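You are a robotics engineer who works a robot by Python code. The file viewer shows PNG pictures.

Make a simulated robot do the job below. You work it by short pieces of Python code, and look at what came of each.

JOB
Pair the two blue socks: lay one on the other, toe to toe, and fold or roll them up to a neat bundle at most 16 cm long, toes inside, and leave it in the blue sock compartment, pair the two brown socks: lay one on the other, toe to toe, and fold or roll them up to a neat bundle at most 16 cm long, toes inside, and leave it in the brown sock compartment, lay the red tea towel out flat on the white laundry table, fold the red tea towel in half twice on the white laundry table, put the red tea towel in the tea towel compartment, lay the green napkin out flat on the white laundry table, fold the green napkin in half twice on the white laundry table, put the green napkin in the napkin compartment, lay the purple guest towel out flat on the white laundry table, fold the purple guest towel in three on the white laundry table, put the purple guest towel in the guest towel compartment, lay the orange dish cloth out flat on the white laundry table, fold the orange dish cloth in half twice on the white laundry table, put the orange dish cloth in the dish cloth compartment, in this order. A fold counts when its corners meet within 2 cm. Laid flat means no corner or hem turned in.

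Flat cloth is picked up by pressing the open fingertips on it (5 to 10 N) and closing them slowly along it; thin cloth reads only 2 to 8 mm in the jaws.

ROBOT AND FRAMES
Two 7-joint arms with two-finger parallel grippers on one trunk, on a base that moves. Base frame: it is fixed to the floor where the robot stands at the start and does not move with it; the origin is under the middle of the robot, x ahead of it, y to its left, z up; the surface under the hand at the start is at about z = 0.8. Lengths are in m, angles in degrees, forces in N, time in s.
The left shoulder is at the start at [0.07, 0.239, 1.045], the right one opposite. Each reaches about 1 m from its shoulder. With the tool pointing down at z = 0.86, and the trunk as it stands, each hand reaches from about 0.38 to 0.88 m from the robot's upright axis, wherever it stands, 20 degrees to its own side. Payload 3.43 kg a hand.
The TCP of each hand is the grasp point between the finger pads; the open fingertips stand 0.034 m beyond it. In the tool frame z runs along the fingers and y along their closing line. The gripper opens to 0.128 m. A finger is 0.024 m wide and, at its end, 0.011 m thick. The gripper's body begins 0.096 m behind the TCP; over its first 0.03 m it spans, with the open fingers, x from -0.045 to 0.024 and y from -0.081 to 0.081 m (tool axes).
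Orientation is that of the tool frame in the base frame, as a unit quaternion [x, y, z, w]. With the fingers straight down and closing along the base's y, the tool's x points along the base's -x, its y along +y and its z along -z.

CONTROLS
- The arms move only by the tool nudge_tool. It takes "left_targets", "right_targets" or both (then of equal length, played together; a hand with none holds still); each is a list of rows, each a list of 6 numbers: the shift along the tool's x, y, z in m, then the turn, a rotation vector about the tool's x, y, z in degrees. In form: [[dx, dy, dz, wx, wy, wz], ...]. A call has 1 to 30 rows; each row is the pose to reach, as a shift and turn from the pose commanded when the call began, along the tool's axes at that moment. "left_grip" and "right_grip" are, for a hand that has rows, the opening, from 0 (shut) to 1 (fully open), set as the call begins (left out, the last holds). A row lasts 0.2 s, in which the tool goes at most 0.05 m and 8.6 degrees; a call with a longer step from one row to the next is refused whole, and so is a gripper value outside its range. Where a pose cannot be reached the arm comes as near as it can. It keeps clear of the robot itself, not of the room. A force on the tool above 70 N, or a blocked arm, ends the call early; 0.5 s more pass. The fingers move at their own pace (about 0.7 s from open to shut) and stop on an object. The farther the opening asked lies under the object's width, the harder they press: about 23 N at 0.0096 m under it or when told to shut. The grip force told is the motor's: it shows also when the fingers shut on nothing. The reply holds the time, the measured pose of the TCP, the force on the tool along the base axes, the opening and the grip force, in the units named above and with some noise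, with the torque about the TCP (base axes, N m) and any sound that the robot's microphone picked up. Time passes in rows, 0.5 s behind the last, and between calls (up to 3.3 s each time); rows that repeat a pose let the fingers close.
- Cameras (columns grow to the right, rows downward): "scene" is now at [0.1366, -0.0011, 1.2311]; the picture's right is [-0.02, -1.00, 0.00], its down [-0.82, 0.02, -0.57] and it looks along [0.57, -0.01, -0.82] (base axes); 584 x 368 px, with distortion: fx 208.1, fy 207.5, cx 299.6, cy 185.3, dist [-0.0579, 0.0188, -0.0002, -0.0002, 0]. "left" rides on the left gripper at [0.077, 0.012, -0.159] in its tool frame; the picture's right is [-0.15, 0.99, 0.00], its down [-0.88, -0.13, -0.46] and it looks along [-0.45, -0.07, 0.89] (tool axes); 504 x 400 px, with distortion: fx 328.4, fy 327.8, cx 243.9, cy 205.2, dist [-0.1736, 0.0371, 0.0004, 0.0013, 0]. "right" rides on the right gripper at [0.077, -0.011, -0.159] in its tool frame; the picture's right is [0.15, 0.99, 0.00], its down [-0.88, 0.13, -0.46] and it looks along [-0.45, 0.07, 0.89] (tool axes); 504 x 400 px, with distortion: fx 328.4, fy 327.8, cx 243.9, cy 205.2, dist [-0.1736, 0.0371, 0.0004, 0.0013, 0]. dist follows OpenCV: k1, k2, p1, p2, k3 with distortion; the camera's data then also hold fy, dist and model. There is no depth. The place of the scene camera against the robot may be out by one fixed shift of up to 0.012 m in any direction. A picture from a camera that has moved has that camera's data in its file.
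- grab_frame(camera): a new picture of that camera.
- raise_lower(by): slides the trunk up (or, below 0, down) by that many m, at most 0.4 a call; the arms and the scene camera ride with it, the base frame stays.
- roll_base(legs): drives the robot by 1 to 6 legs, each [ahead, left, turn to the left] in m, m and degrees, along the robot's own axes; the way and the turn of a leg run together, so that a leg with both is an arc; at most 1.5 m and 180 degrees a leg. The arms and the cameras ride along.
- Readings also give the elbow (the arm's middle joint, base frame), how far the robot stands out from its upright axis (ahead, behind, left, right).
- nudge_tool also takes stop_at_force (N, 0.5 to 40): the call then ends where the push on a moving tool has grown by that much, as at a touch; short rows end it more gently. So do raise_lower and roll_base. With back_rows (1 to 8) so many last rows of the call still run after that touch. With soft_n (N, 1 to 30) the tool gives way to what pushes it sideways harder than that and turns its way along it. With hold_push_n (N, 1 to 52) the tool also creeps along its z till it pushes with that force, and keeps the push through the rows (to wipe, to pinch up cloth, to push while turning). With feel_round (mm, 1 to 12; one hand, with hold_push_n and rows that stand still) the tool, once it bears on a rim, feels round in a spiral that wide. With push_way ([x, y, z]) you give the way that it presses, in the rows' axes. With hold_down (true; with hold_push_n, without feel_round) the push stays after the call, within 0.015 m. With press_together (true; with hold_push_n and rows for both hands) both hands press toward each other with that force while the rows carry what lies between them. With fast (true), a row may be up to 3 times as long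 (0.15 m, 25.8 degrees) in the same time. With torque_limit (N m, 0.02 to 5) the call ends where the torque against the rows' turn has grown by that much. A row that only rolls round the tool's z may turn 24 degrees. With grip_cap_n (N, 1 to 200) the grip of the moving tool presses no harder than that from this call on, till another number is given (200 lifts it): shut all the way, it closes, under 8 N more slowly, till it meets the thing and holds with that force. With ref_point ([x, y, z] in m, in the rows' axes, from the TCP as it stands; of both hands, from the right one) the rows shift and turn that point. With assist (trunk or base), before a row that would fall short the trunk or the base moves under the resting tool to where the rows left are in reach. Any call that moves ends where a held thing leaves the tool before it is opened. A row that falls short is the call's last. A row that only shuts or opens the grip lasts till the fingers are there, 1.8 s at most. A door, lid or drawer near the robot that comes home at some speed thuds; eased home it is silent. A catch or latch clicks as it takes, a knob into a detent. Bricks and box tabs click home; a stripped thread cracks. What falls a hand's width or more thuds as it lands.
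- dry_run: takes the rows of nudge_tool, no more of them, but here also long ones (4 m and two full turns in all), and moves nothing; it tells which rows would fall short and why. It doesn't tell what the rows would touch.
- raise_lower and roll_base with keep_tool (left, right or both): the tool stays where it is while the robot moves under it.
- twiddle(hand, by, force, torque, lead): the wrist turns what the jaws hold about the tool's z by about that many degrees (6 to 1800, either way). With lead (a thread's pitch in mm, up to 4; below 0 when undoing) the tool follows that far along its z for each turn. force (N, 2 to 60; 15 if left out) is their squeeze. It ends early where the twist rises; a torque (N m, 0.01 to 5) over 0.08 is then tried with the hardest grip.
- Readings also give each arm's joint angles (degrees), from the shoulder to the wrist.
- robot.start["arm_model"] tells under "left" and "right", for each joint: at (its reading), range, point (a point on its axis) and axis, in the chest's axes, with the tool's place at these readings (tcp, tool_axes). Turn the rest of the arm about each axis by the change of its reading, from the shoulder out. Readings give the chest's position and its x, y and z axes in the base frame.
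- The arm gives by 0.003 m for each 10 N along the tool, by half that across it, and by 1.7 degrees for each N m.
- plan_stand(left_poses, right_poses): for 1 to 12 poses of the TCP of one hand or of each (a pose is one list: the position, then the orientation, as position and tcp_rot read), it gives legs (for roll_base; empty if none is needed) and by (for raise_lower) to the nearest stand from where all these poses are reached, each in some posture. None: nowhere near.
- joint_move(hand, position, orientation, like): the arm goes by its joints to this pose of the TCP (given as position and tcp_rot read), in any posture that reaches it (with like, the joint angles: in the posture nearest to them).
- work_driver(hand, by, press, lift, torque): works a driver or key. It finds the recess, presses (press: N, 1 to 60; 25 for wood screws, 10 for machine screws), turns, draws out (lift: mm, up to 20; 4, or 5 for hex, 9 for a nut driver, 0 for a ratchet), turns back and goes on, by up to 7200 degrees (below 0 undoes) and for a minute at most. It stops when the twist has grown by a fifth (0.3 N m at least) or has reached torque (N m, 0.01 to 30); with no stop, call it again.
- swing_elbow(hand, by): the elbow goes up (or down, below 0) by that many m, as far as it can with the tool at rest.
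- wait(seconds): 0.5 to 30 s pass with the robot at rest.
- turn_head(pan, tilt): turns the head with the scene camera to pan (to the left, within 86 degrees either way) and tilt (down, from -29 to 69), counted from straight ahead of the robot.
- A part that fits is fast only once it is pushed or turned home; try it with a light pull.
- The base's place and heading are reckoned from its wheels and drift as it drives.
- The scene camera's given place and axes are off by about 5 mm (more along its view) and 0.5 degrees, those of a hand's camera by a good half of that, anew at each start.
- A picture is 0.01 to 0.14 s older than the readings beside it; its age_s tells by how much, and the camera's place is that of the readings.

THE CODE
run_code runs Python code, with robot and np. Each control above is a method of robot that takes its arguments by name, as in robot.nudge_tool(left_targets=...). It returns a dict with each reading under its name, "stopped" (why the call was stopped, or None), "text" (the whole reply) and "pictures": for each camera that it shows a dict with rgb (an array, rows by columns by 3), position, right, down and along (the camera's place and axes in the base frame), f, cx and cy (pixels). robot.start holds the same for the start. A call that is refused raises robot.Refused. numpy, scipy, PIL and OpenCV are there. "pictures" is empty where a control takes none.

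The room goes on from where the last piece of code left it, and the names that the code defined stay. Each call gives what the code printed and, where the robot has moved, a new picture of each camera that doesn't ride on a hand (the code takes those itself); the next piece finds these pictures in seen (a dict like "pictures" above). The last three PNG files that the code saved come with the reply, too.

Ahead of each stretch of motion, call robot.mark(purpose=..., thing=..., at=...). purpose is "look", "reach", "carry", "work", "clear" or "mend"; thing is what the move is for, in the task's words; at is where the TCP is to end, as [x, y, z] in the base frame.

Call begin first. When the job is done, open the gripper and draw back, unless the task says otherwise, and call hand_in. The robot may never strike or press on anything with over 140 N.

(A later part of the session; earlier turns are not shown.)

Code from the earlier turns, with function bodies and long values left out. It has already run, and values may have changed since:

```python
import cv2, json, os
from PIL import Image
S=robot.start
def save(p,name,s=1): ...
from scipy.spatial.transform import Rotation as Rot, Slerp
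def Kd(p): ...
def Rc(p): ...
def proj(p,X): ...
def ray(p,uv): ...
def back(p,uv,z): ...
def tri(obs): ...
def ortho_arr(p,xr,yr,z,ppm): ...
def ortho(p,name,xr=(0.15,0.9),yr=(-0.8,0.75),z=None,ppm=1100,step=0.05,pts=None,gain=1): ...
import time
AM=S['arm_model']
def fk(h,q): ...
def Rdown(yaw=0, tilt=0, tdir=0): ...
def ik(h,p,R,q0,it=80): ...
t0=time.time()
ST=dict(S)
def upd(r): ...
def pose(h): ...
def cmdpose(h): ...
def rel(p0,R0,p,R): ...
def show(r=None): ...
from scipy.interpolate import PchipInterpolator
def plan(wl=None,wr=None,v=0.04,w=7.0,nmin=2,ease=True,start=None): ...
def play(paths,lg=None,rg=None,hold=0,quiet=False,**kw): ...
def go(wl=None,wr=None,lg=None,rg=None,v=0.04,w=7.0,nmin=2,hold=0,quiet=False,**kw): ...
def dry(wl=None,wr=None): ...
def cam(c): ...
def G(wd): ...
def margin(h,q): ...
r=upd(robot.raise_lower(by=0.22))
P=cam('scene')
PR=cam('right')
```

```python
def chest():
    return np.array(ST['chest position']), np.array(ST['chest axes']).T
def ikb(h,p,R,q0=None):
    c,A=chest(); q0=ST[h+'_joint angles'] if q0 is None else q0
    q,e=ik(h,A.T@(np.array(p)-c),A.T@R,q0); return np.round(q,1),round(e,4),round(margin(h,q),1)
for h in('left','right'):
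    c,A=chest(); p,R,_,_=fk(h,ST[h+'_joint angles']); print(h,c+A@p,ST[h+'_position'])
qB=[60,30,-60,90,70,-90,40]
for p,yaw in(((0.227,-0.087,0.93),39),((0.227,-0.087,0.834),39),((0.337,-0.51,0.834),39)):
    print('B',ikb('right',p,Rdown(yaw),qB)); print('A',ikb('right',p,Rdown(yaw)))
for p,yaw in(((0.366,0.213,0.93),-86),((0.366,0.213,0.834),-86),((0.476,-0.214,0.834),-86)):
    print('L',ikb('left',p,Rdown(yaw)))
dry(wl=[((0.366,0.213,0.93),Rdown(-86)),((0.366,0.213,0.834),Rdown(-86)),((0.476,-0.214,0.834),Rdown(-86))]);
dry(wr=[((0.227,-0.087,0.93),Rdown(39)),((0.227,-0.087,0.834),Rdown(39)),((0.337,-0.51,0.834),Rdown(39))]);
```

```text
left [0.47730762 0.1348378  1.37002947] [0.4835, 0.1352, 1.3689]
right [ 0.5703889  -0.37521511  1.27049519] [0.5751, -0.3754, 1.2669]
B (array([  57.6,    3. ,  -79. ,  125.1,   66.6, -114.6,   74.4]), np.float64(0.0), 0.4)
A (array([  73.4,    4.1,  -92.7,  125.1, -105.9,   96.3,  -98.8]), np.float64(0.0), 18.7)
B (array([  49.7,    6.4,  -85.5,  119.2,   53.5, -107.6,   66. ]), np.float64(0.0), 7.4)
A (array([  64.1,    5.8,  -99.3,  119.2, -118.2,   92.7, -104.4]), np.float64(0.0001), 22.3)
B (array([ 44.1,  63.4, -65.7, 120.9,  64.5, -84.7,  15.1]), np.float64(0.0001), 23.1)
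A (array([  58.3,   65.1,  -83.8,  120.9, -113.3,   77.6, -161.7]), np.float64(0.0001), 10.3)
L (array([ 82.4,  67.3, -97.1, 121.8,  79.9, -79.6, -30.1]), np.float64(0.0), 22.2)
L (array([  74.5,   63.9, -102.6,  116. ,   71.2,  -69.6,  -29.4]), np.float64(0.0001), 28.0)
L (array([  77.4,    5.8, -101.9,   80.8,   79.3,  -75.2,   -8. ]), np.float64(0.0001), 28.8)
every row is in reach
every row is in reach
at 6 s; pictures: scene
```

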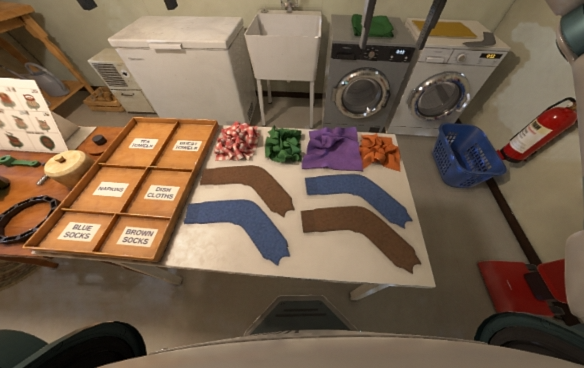

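```python
robot.mark(purpose='reach',thing='blue sock (cuff and toe)',at=[0.366,0.213,0.834])
t0=time.time()
r=go(wl=[((0.366,0.213,0.91),Rdown(-86))],wr=[((0.227,-0.087,0.91),Rdown(39))],lg=G(0.05),rg=G(0.05),v=0.045,w=8)
print(time.time()-t0)
PL=cam('left'); PR=cam('right')
def pair(a,b,name,s=1.7):
    save(np.concatenate([a['rgb'],b['rgb']],1),name,s)
pair(PL,PR,'h.png')
def ortho2(items,name,half=0.13,ppm=3200,z=None,step=0.02):
    ims=[ortho(p,'/tmp/_o.jpg',xr=(c[0]-half,c[0]+half),yr=(c[1]-half,c[1]+half),ppm=ppm,step=step,pts=[c],z=z) for p,c in items]
    Image.fromarray(np.concatenate([np.array(i) for i in ims],1)).save(name)
ortho2([(PL,(0.366,0.213)),(PR,(0.227,-0.087))],'o.png',z=0.803)
```

```text
t 10.0 stopped: None | chest [-0.1082, -0.1506, 1.2664] base [-0.1115, -0.1549, -0.3]
  left [0.3645, 0.2126, 0.9117] q [0.681, 0.733, 0.0, -0.001] F [-0.3, -0.4, -0.5] w 0.0504 gf 0.0 J [89.4, 65.9, -109.6, 121.7, 78.7, -73.2, -27.9]
  right [0.225, -0.0872, 0.9118] q [-0.336, 0.942, -0.002, 0.0] F [-0.5, -0.2, 1.2] w 0.0499 gf 0.0 J [82.0, 2.7, -104.2, 124.9, -105.1, 83.0, -95.3]
  >> left joints allow a turn about the tool's z of: [140.0, -200.0] / right joints allow a turn about the tool's z of: [280.0, -80.0]
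3.403824806213379
at 10 s; pictures: scene, h.png, o.png
```

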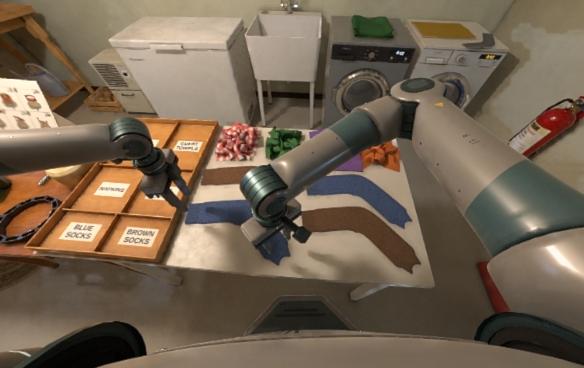

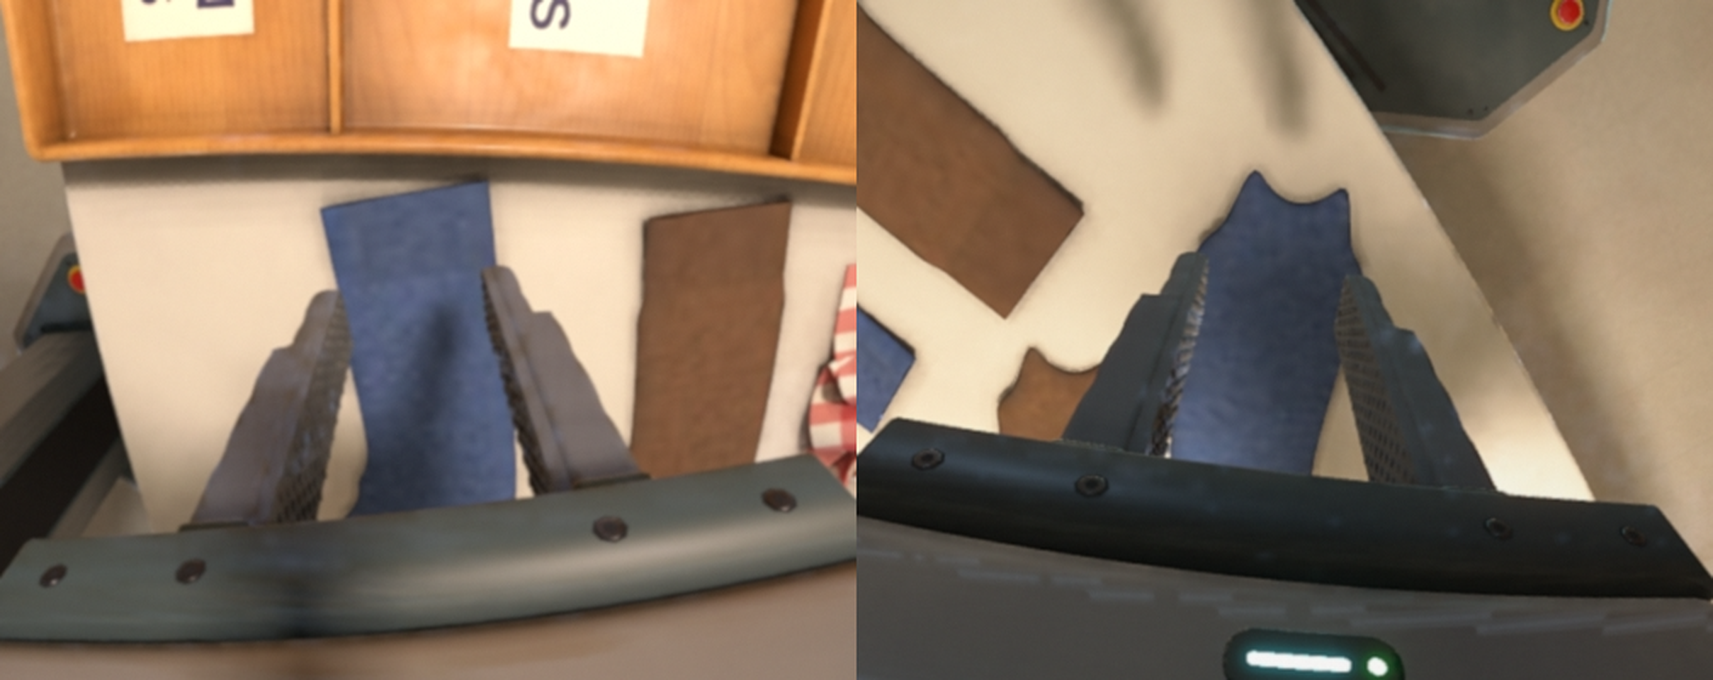

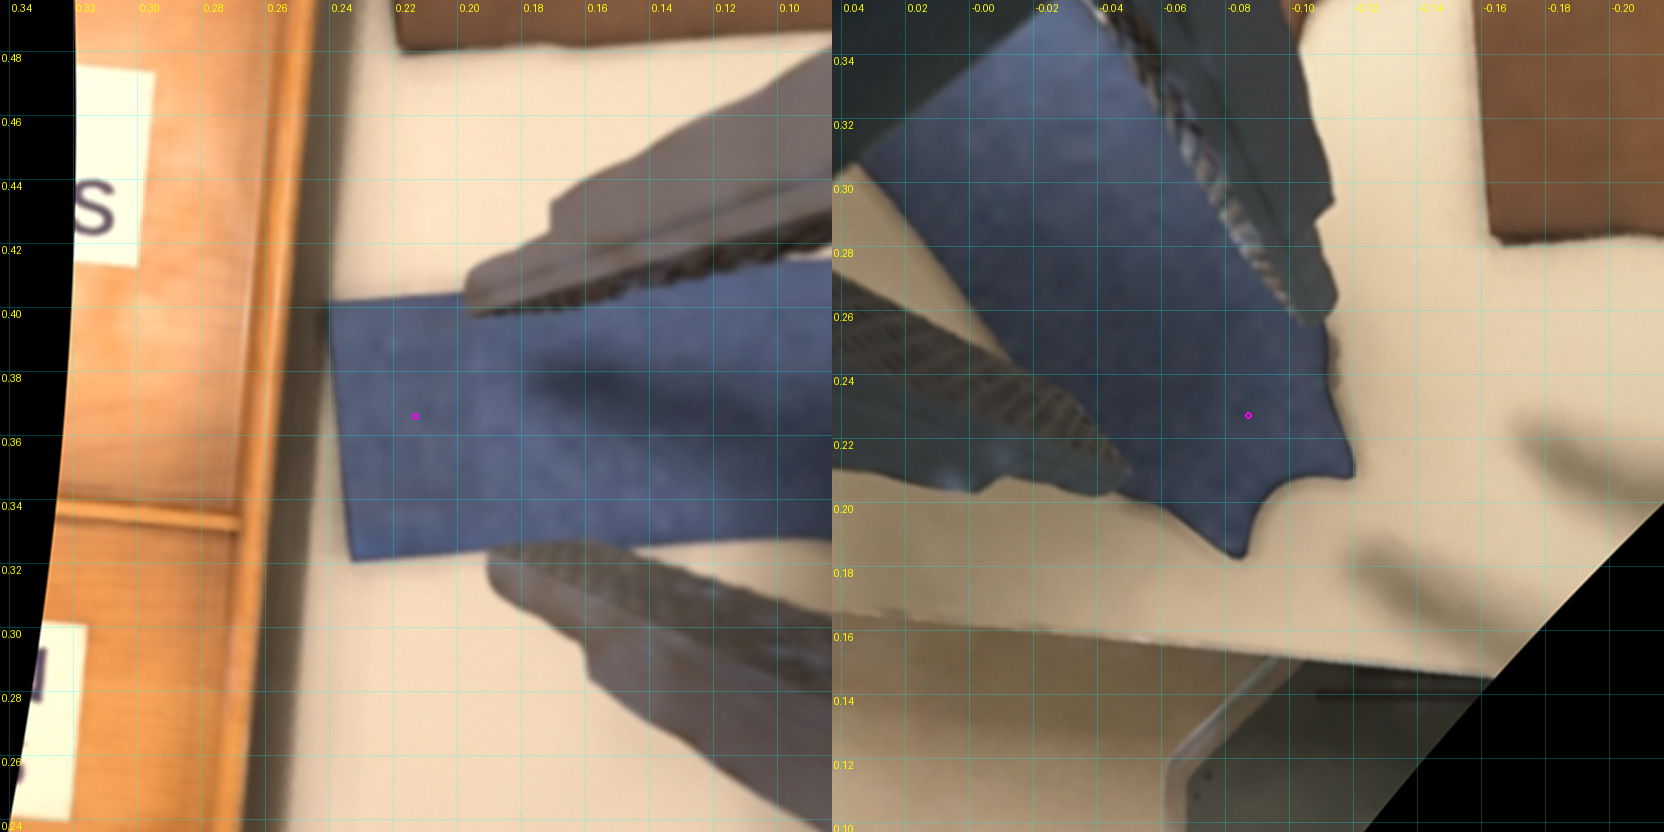

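```python
r=go(wl=[((0.364,0.213,0.841),Rdown(-86))],wr=[((0.230,-0.082,0.841),Rdown(39))],v=0.025)
Z=[[0,0,0,0,0,0]]
r=upd(robot.nudge_tool(left_targets=Z*5,right_targets=Z*5,hold_push_n=7)); show(r)
PL=cam('left'); PR=cam('right'); pair(PL,PR,'h.png')
```

```text
t 11.4 stopped: None | chest [-0.1082, -0.1505, 1.266] base [-0.1115, -0.1549, -0.3]
  left [0.3631, 0.2127, 0.8405] q [0.683, 0.73, 0.002, 0.001] F [0.4, -0.1, 0.1] w 0.0504 gf 0.1 J [82.3, 63.3, -112.6, 117.5, 71.8, -65.9, -27.1]
  right [0.2307, -0.0826, 0.8403] q [-0.332, 0.943, 0.001, 0.0] F [-1.3, 0.3, -0.5] w 0.0499 gf 0.0 J [75.9, 2.5, -110.1, 119.2, -113.0, 79.4, -97.7]
  >> left joints allow a turn about the tool's z of: [150.0, -200.0] / right joints allow a turn about the tool's z of: [290.0, -80.0]
t 12.6 stopped: None | chest [-0.1083, -0.1506, 1.2666] base [-0.1115, -0.1549, -0.3]
  left [0.3634, 0.2115, 0.8368] q [0.683, 0.73, 0.001, 0.0] F [0.0, 2.1, 8.1] w 0.0503 gf 0.0 J [81.8, 63.0, -112.6, 117.0, 71.5, -65.5, -27.2]
  right [0.2301, -0.0826, 0.8356] q [-0.332, 0.943, 0.002, 0.001] F [1.6, 0.0, 8.8] w 0.0499 gf 0.1 J [75.5, 2.5, -110.4, 118.7, -113.6, 79.1, -97.9]
  >> left joints allow a turn about the tool's z of: [150.0, -200.0] / right joints allow a turn about the tool's z of: [290.0, -80.0]
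at 13 s; pictures: scene, h.png
```

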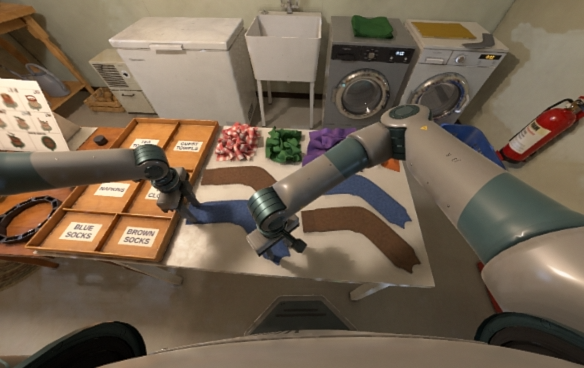

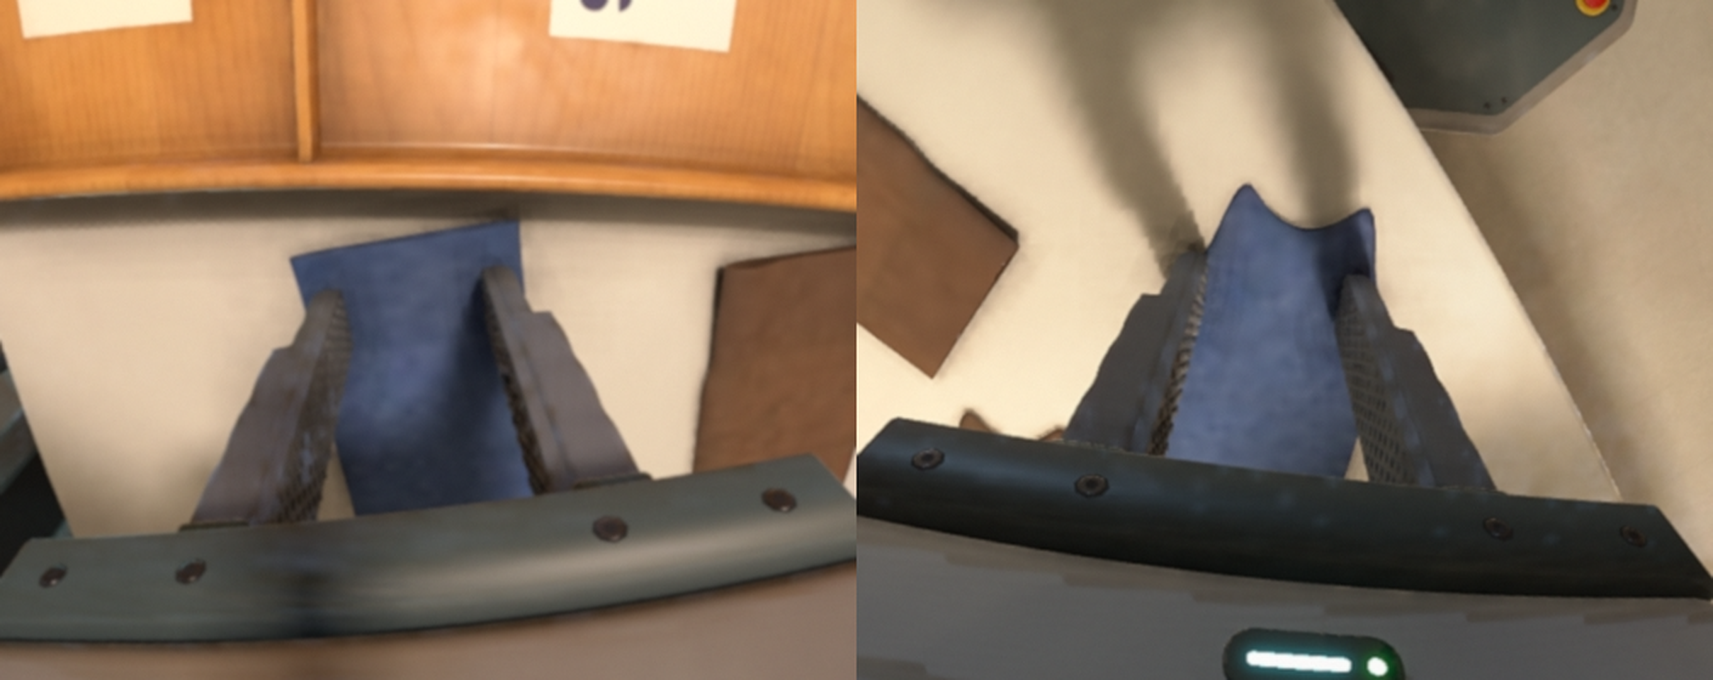

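```python
r=upd(robot.nudge_tool(left_targets=Z*6,right_targets=Z*6,left_grip=0,right_grip=0,hold_push_n=7,grip_cap_n=20)); show(r)
PL=cam('left'); PR=cam('right'); pair(PL,PR,'h.png')
```

```text
t 15.4 stopped: None | chest [-0.1084, -0.1506, 1.2663] base [-0.1115, -0.1549, -0.3]
  left [0.3648, 0.2116, 0.8365] q [0.684, 0.729, 0.0, 0.003] F [-1.6, -0.8, 8.0] w 0.0039 gf 23.0 J [81.7, 63.1, -112.4, 116.9, 71.7, -65.3, -27.5]
  right [0.2303, -0.0823, 0.8358] q [-0.333, 0.943, 0.001, 0.001] F [-1.4, 1.2, 6.8] w 0.0037 gf 23.1 J [75.5, 2.4, -110.4, 118.6, -113.3, 79.1, -98.1]
  >> left joints allow a turn about the tool's z of: [150.0, -200.0] / right joints allow a turn about the tool's z of: [290.0, -80.0]
at 15 s; pictures: scene, h.png
```

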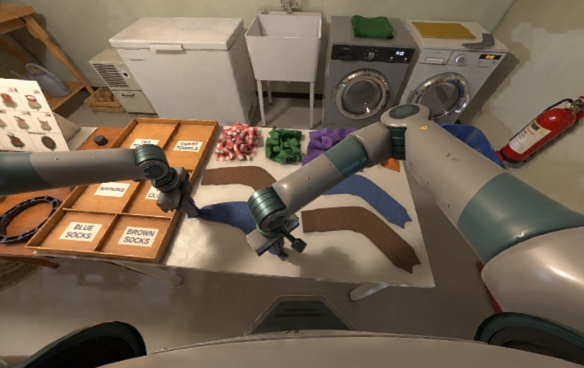

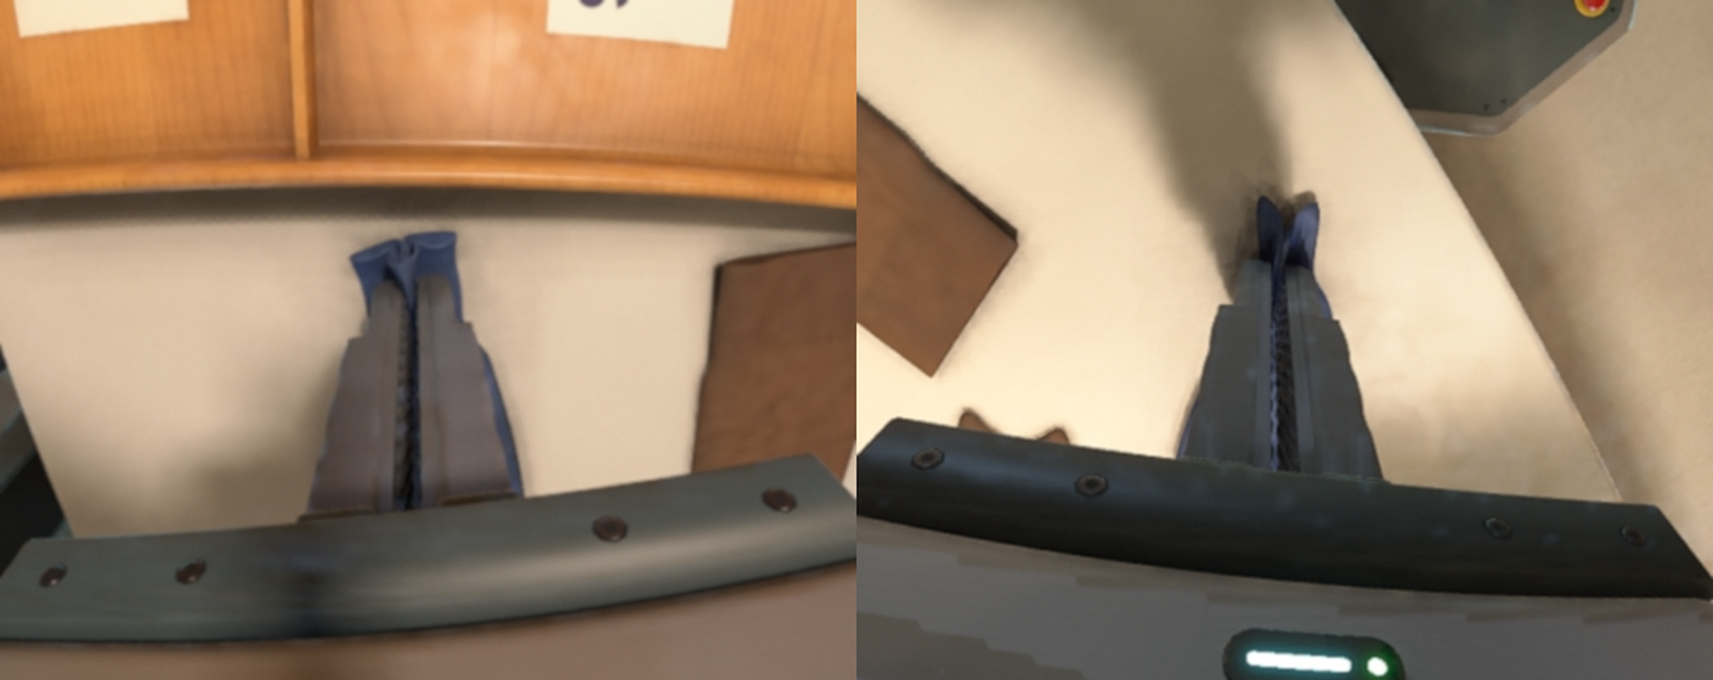

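```python
robot.mark(purpose='carry',thing='blue sock onto the other blue sock',at=[0.473,-0.214,0.84])
gL=np.array([0.364,0.212,0.836]); gR=np.array([0.230,-0.082,0.836]); off=np.array([0.109,-0.425,0]); n=np.array([0.91,-0.415,0]); up=np.array([0,0,1.])
wps=[n*0.03+up*0.05,n*0.06+off*0.1+up*0.13,off*0.6+n*0.07+up*0.15,off+n*0.08+up*0.145]
r=go(wl=[(gL+w,Rdown(-86)) for w in wps],wr=[(gR+w,Rdown(39)) for w in wps],v=0.03)
PL=cam('left'); PR=cam('right'); pair(PL,PR,'h.png'); P=cam('scene'); save(P['rgb'][90:300,170:470],'s.png',4)
```

```text
t 21.0 stopped: None | chest [-0.1063, -0.1551, 1.2705] base [-0.1115, -0.1549, -0.3]
  left [0.5462, -0.2448, 0.9788] q [0.681, 0.732, -0.002, 0.0] F [1.1, -0.3, 0.6] w 0.0039 gf 23.1 J [89.7, 0.4, -98.4, 68.5, 92.7, -81.9, -17.6]
  right [0.4112, -0.5413, 0.9797] q [-0.332, 0.943, -0.001, -0.002] F [-0.2, 0.0, -0.1] w 0.0036 gf 23.3 J [92.1, 64.9, -101.0, 114.4, -93.2, 81.5, -169.5]
  >> left joints allow a turn about the tool's z of: [150.0, -190.0] / right joints allow a turn about the tool's z of: [340.0, 0.0]
at 21 s; pictures: scene, h.png, s.png
```

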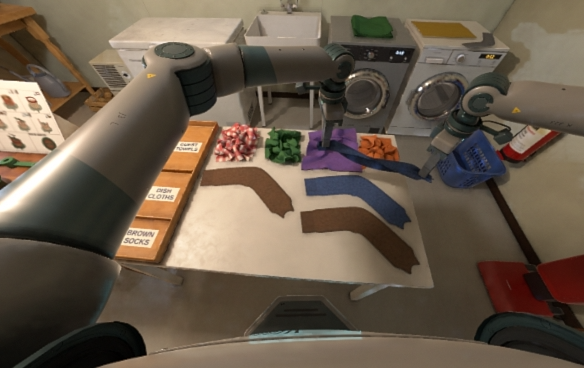

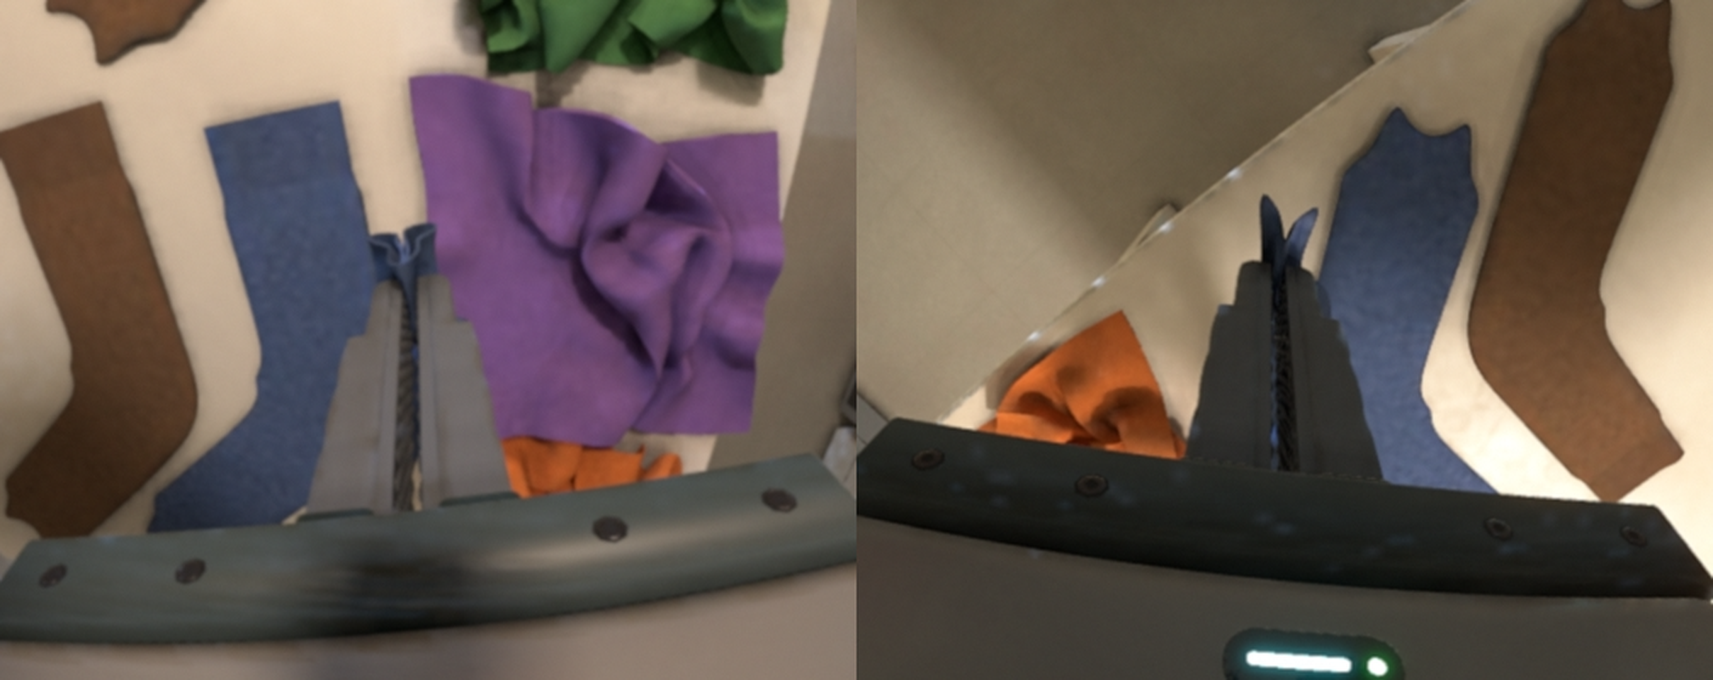

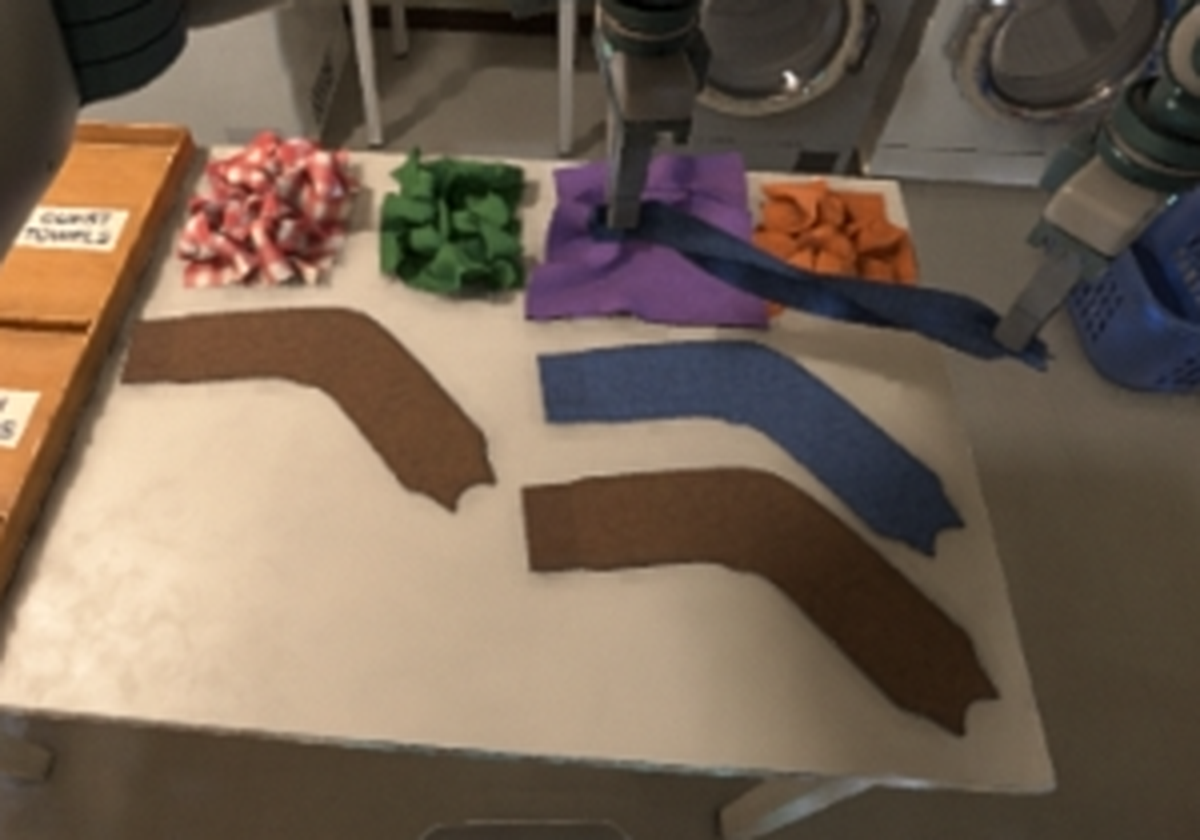

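```python
ortho2([(PL,(0.473,-0.214)),(PR,(0.34,-0.506))],'o.png',z=0.803)
for z in (0.82,0.85,0.88,0.91): print(z,back(P,[(170+840/4,90+315/4)],z))
```

```text
0.82 [[ 0.53659157 -0.48832168  0.82      ]]
0.85 [[ 0.51246563 -0.47275026  0.85      ]]
0.88 [[ 0.48833969 -0.45717884  0.88      ]]
0.91 [[ 0.46421376 -0.44160742  0.91      ]]
at 21 s; pictures: o.png
```

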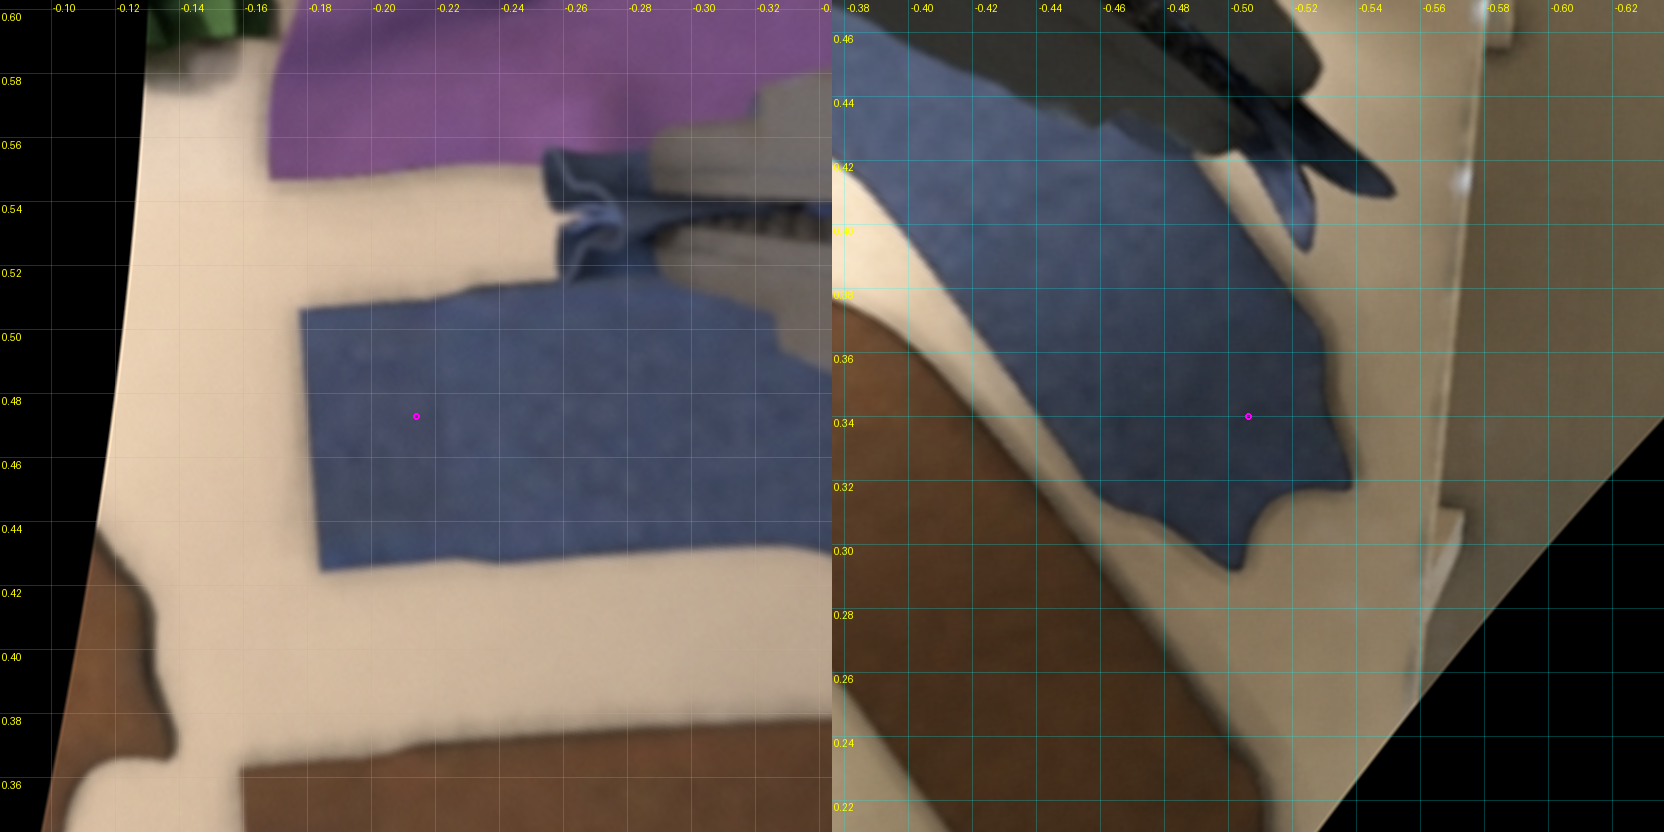

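```python
off=np.array([0.107,-0.418,0])
wps=[off+n*0.085+up*0.11,off+n*0.045+up*0.06,off+up*0.009]
r=go(wl=[(gL+w,Rdown(-86)) for w in wps],wr=[(gR+w,Rdown(39)) for w in wps],v=0.018)
PL=cam('left'); PR=cam('right'); pair(PL,PR,'h.png'); P=cam('scene'); ortho(P,'s.png',xr=(0.2,0.65),yr=(-0.65,-0.05),ppm=2200,z=0.805)
```

```text
t 23.8 stopped: None | chest [-0.1072, -0.1554, 1.2726] base [-0.1115, -0.1549, -0.3]
  left [0.4712, -0.2057, 0.8439] q [0.681, 0.732, 0.002, -0.004] F [-0.1, -1.1, -0.2] w 0.0039 gf 23.8 J [79.8, 6.7, -105.2, 83.8, 81.1, -73.2, -5.8]
  right [0.3364, -0.4994, 0.8462] q [-0.336, 0.942, 0.001, 0.003] F [-0.3, 1.3, 0.3] w 0.0036 gf 22.7 J [76.1, 63.7, -106.0, 122.5, -111.8, 69.6, -155.9]
  >> left joints allow a turn about the tool's z of: [160.0, -180.0] / right joints allow a turn about the tool's z of: [330.0, -20.0]
at 24 s; pictures: scene, h.png, s.png
```

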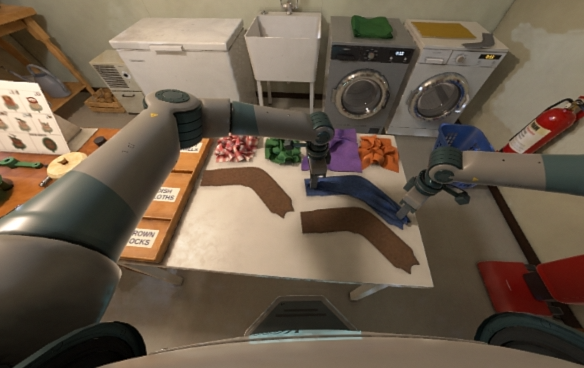

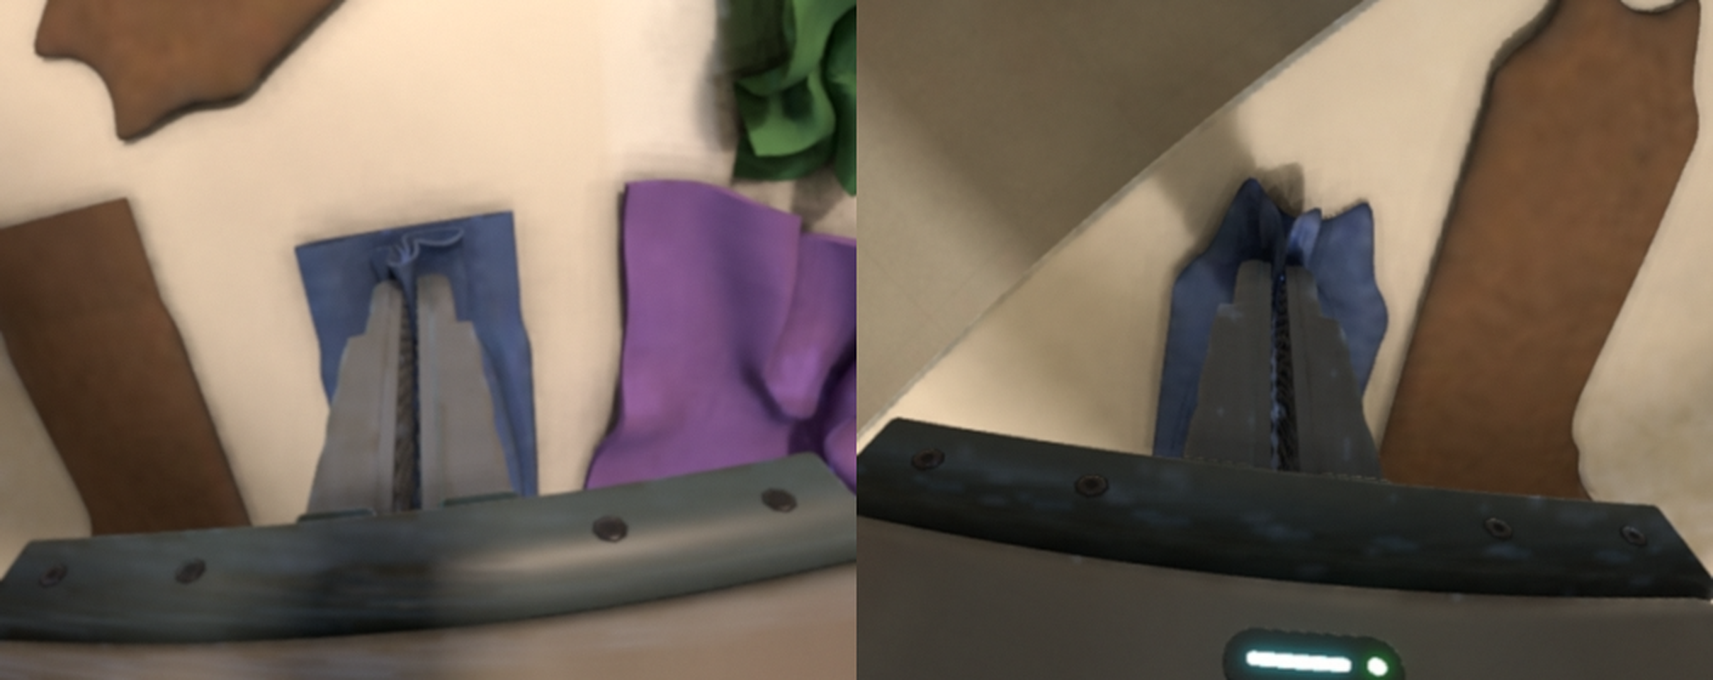

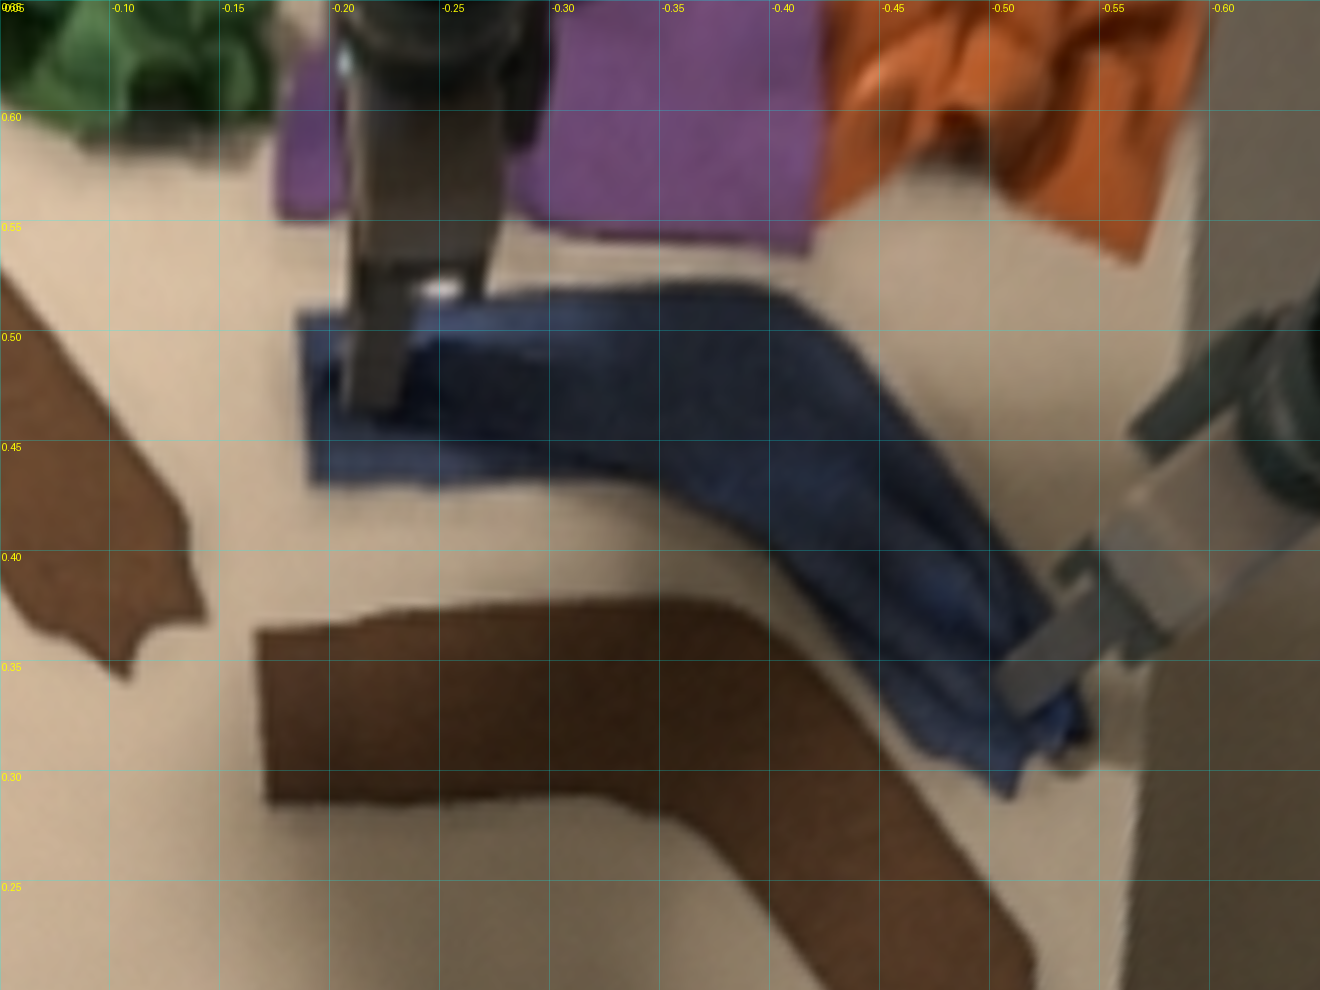

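```python
robot.mark(purpose='clear',thing='blue sock',at=[0.471,-0.206,0.9])
pl,Rl=pose('left'); pr,Rr=pose('right')
a=np.r_[pl[:2],0.8425]; b=np.r_[pr[:2],0.8425]
r=play({'left':[(a,Rl)]*3,'right':[(b,Rr)]*3},lg=G(0.058),rg=G(0.058))
PL=cam('left'); PR=cam('right'); pair(PL,PR,'h.png')
```

```text
t 24.7 stopped: None | chest [-0.107, -0.1554, 1.2726] base [-0.1115, -0.1549, -0.3]
  left [0.4713, -0.2074, 0.8441] q [0.681, 0.732, 0.002, -0.006] F [0.4, 0.2, 0.2] w 0.0579 gf 0.1 J [79.7, 6.7, -105.2, 83.6, 81.1, -73.2, -6.0]
  right [0.3368, -0.4996, 0.8419] q [-0.336, 0.942, 0.003, 0.001] F [-0.6, -0.6, -0.6] w 0.0575 gf 0.1 J [75.7, 63.5, -106.1, 122.1, -112.0, 69.2, -156.1]
  >> left joints allow a turn about the tool's z of: [160.0, -180.0] / right joints allow a turn about the tool's z of: [330.0, -20.0]
at 25 s; pictures: scene, h.png
```

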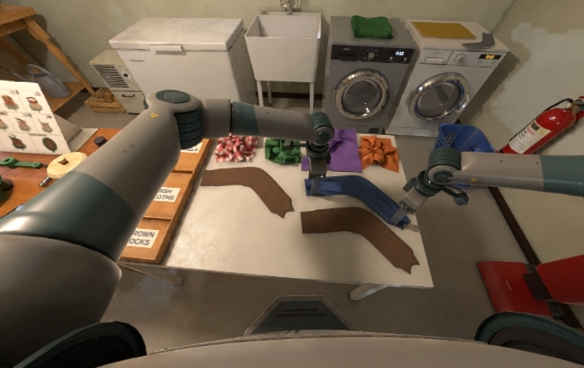

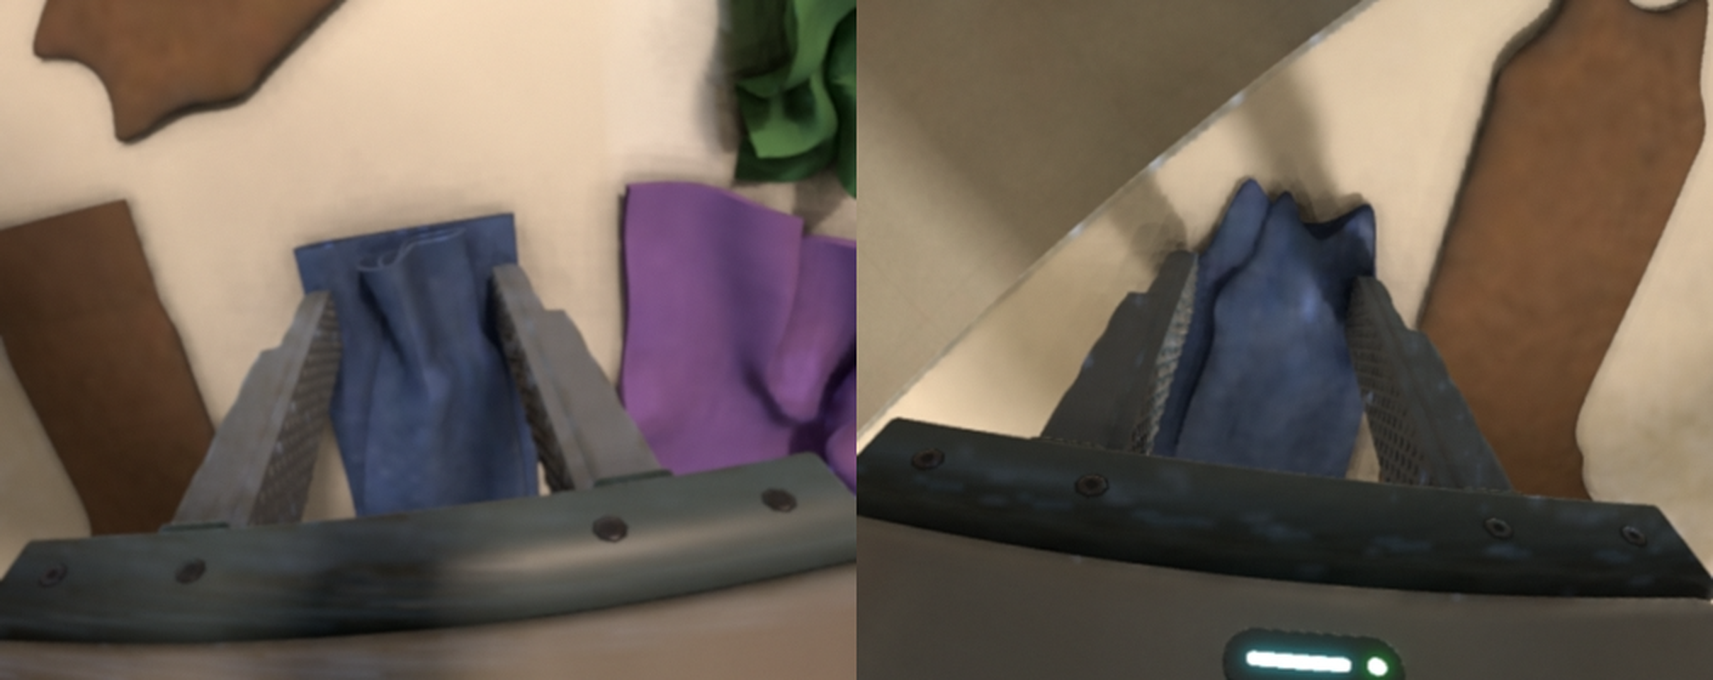

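```python
robot.mark(purpose='reach',thing='toes of the blue socks',at=[0.328,-0.502,0.838])
pl,Rl=pose('left'); pr,Rr=pose('right')
r=go(wl=[(pl+[0,0,0.04],Rl),((0.468,-0.17,0.93),Rdown(-45))],wr=[(pr+[0,0,0.04],Rr),((0.328,-0.502,0.90),Rdown(-51))],v=0.03)
PL=cam('left'); PR=cam('right'); pair(PL,PR,'h.png'); P=cam('scene'); ortho(P,'s.png',xr=(0.2,0.65),yr=(-0.65,-0.05),ppm=2200,z=0.805)
ortho2([(PL,(0.468,-0.25)),(PR,(0.328,-0.502))],'o.png',z=0.805)
```

```text
t 28.3 stopped: None | chest [-0.1072, -0.1551, 1.2726] base [-0.1115, -0.1549, -0.3]
  left [0.4672, -0.1691, 0.9298] q [0.383, 0.924, 0.0, 0.003] F [0.1, -0.3, 0.0] w 0.0579 gf 0.1 J [86.3, 13.8, -101.0, 94.3, 84.9, -78.1, 36.7]
  right [0.3295, -0.5014, 0.9002] q [0.431, 0.902, 0.0, 0.0] F [0.0, -0.5, 0.2] w 0.0575 gf 0.1 J [77.3, 66.8, -99.0, 127.5, -107.0, 77.0, -66.1]
  >> left joints allow a turn about the tool's z of: [200.0, -150.0] / right joints allow a turn about the tool's z of: [240.0, -110.0]
at 28 s; pictures: scene, h.png, s.png, o.png
```

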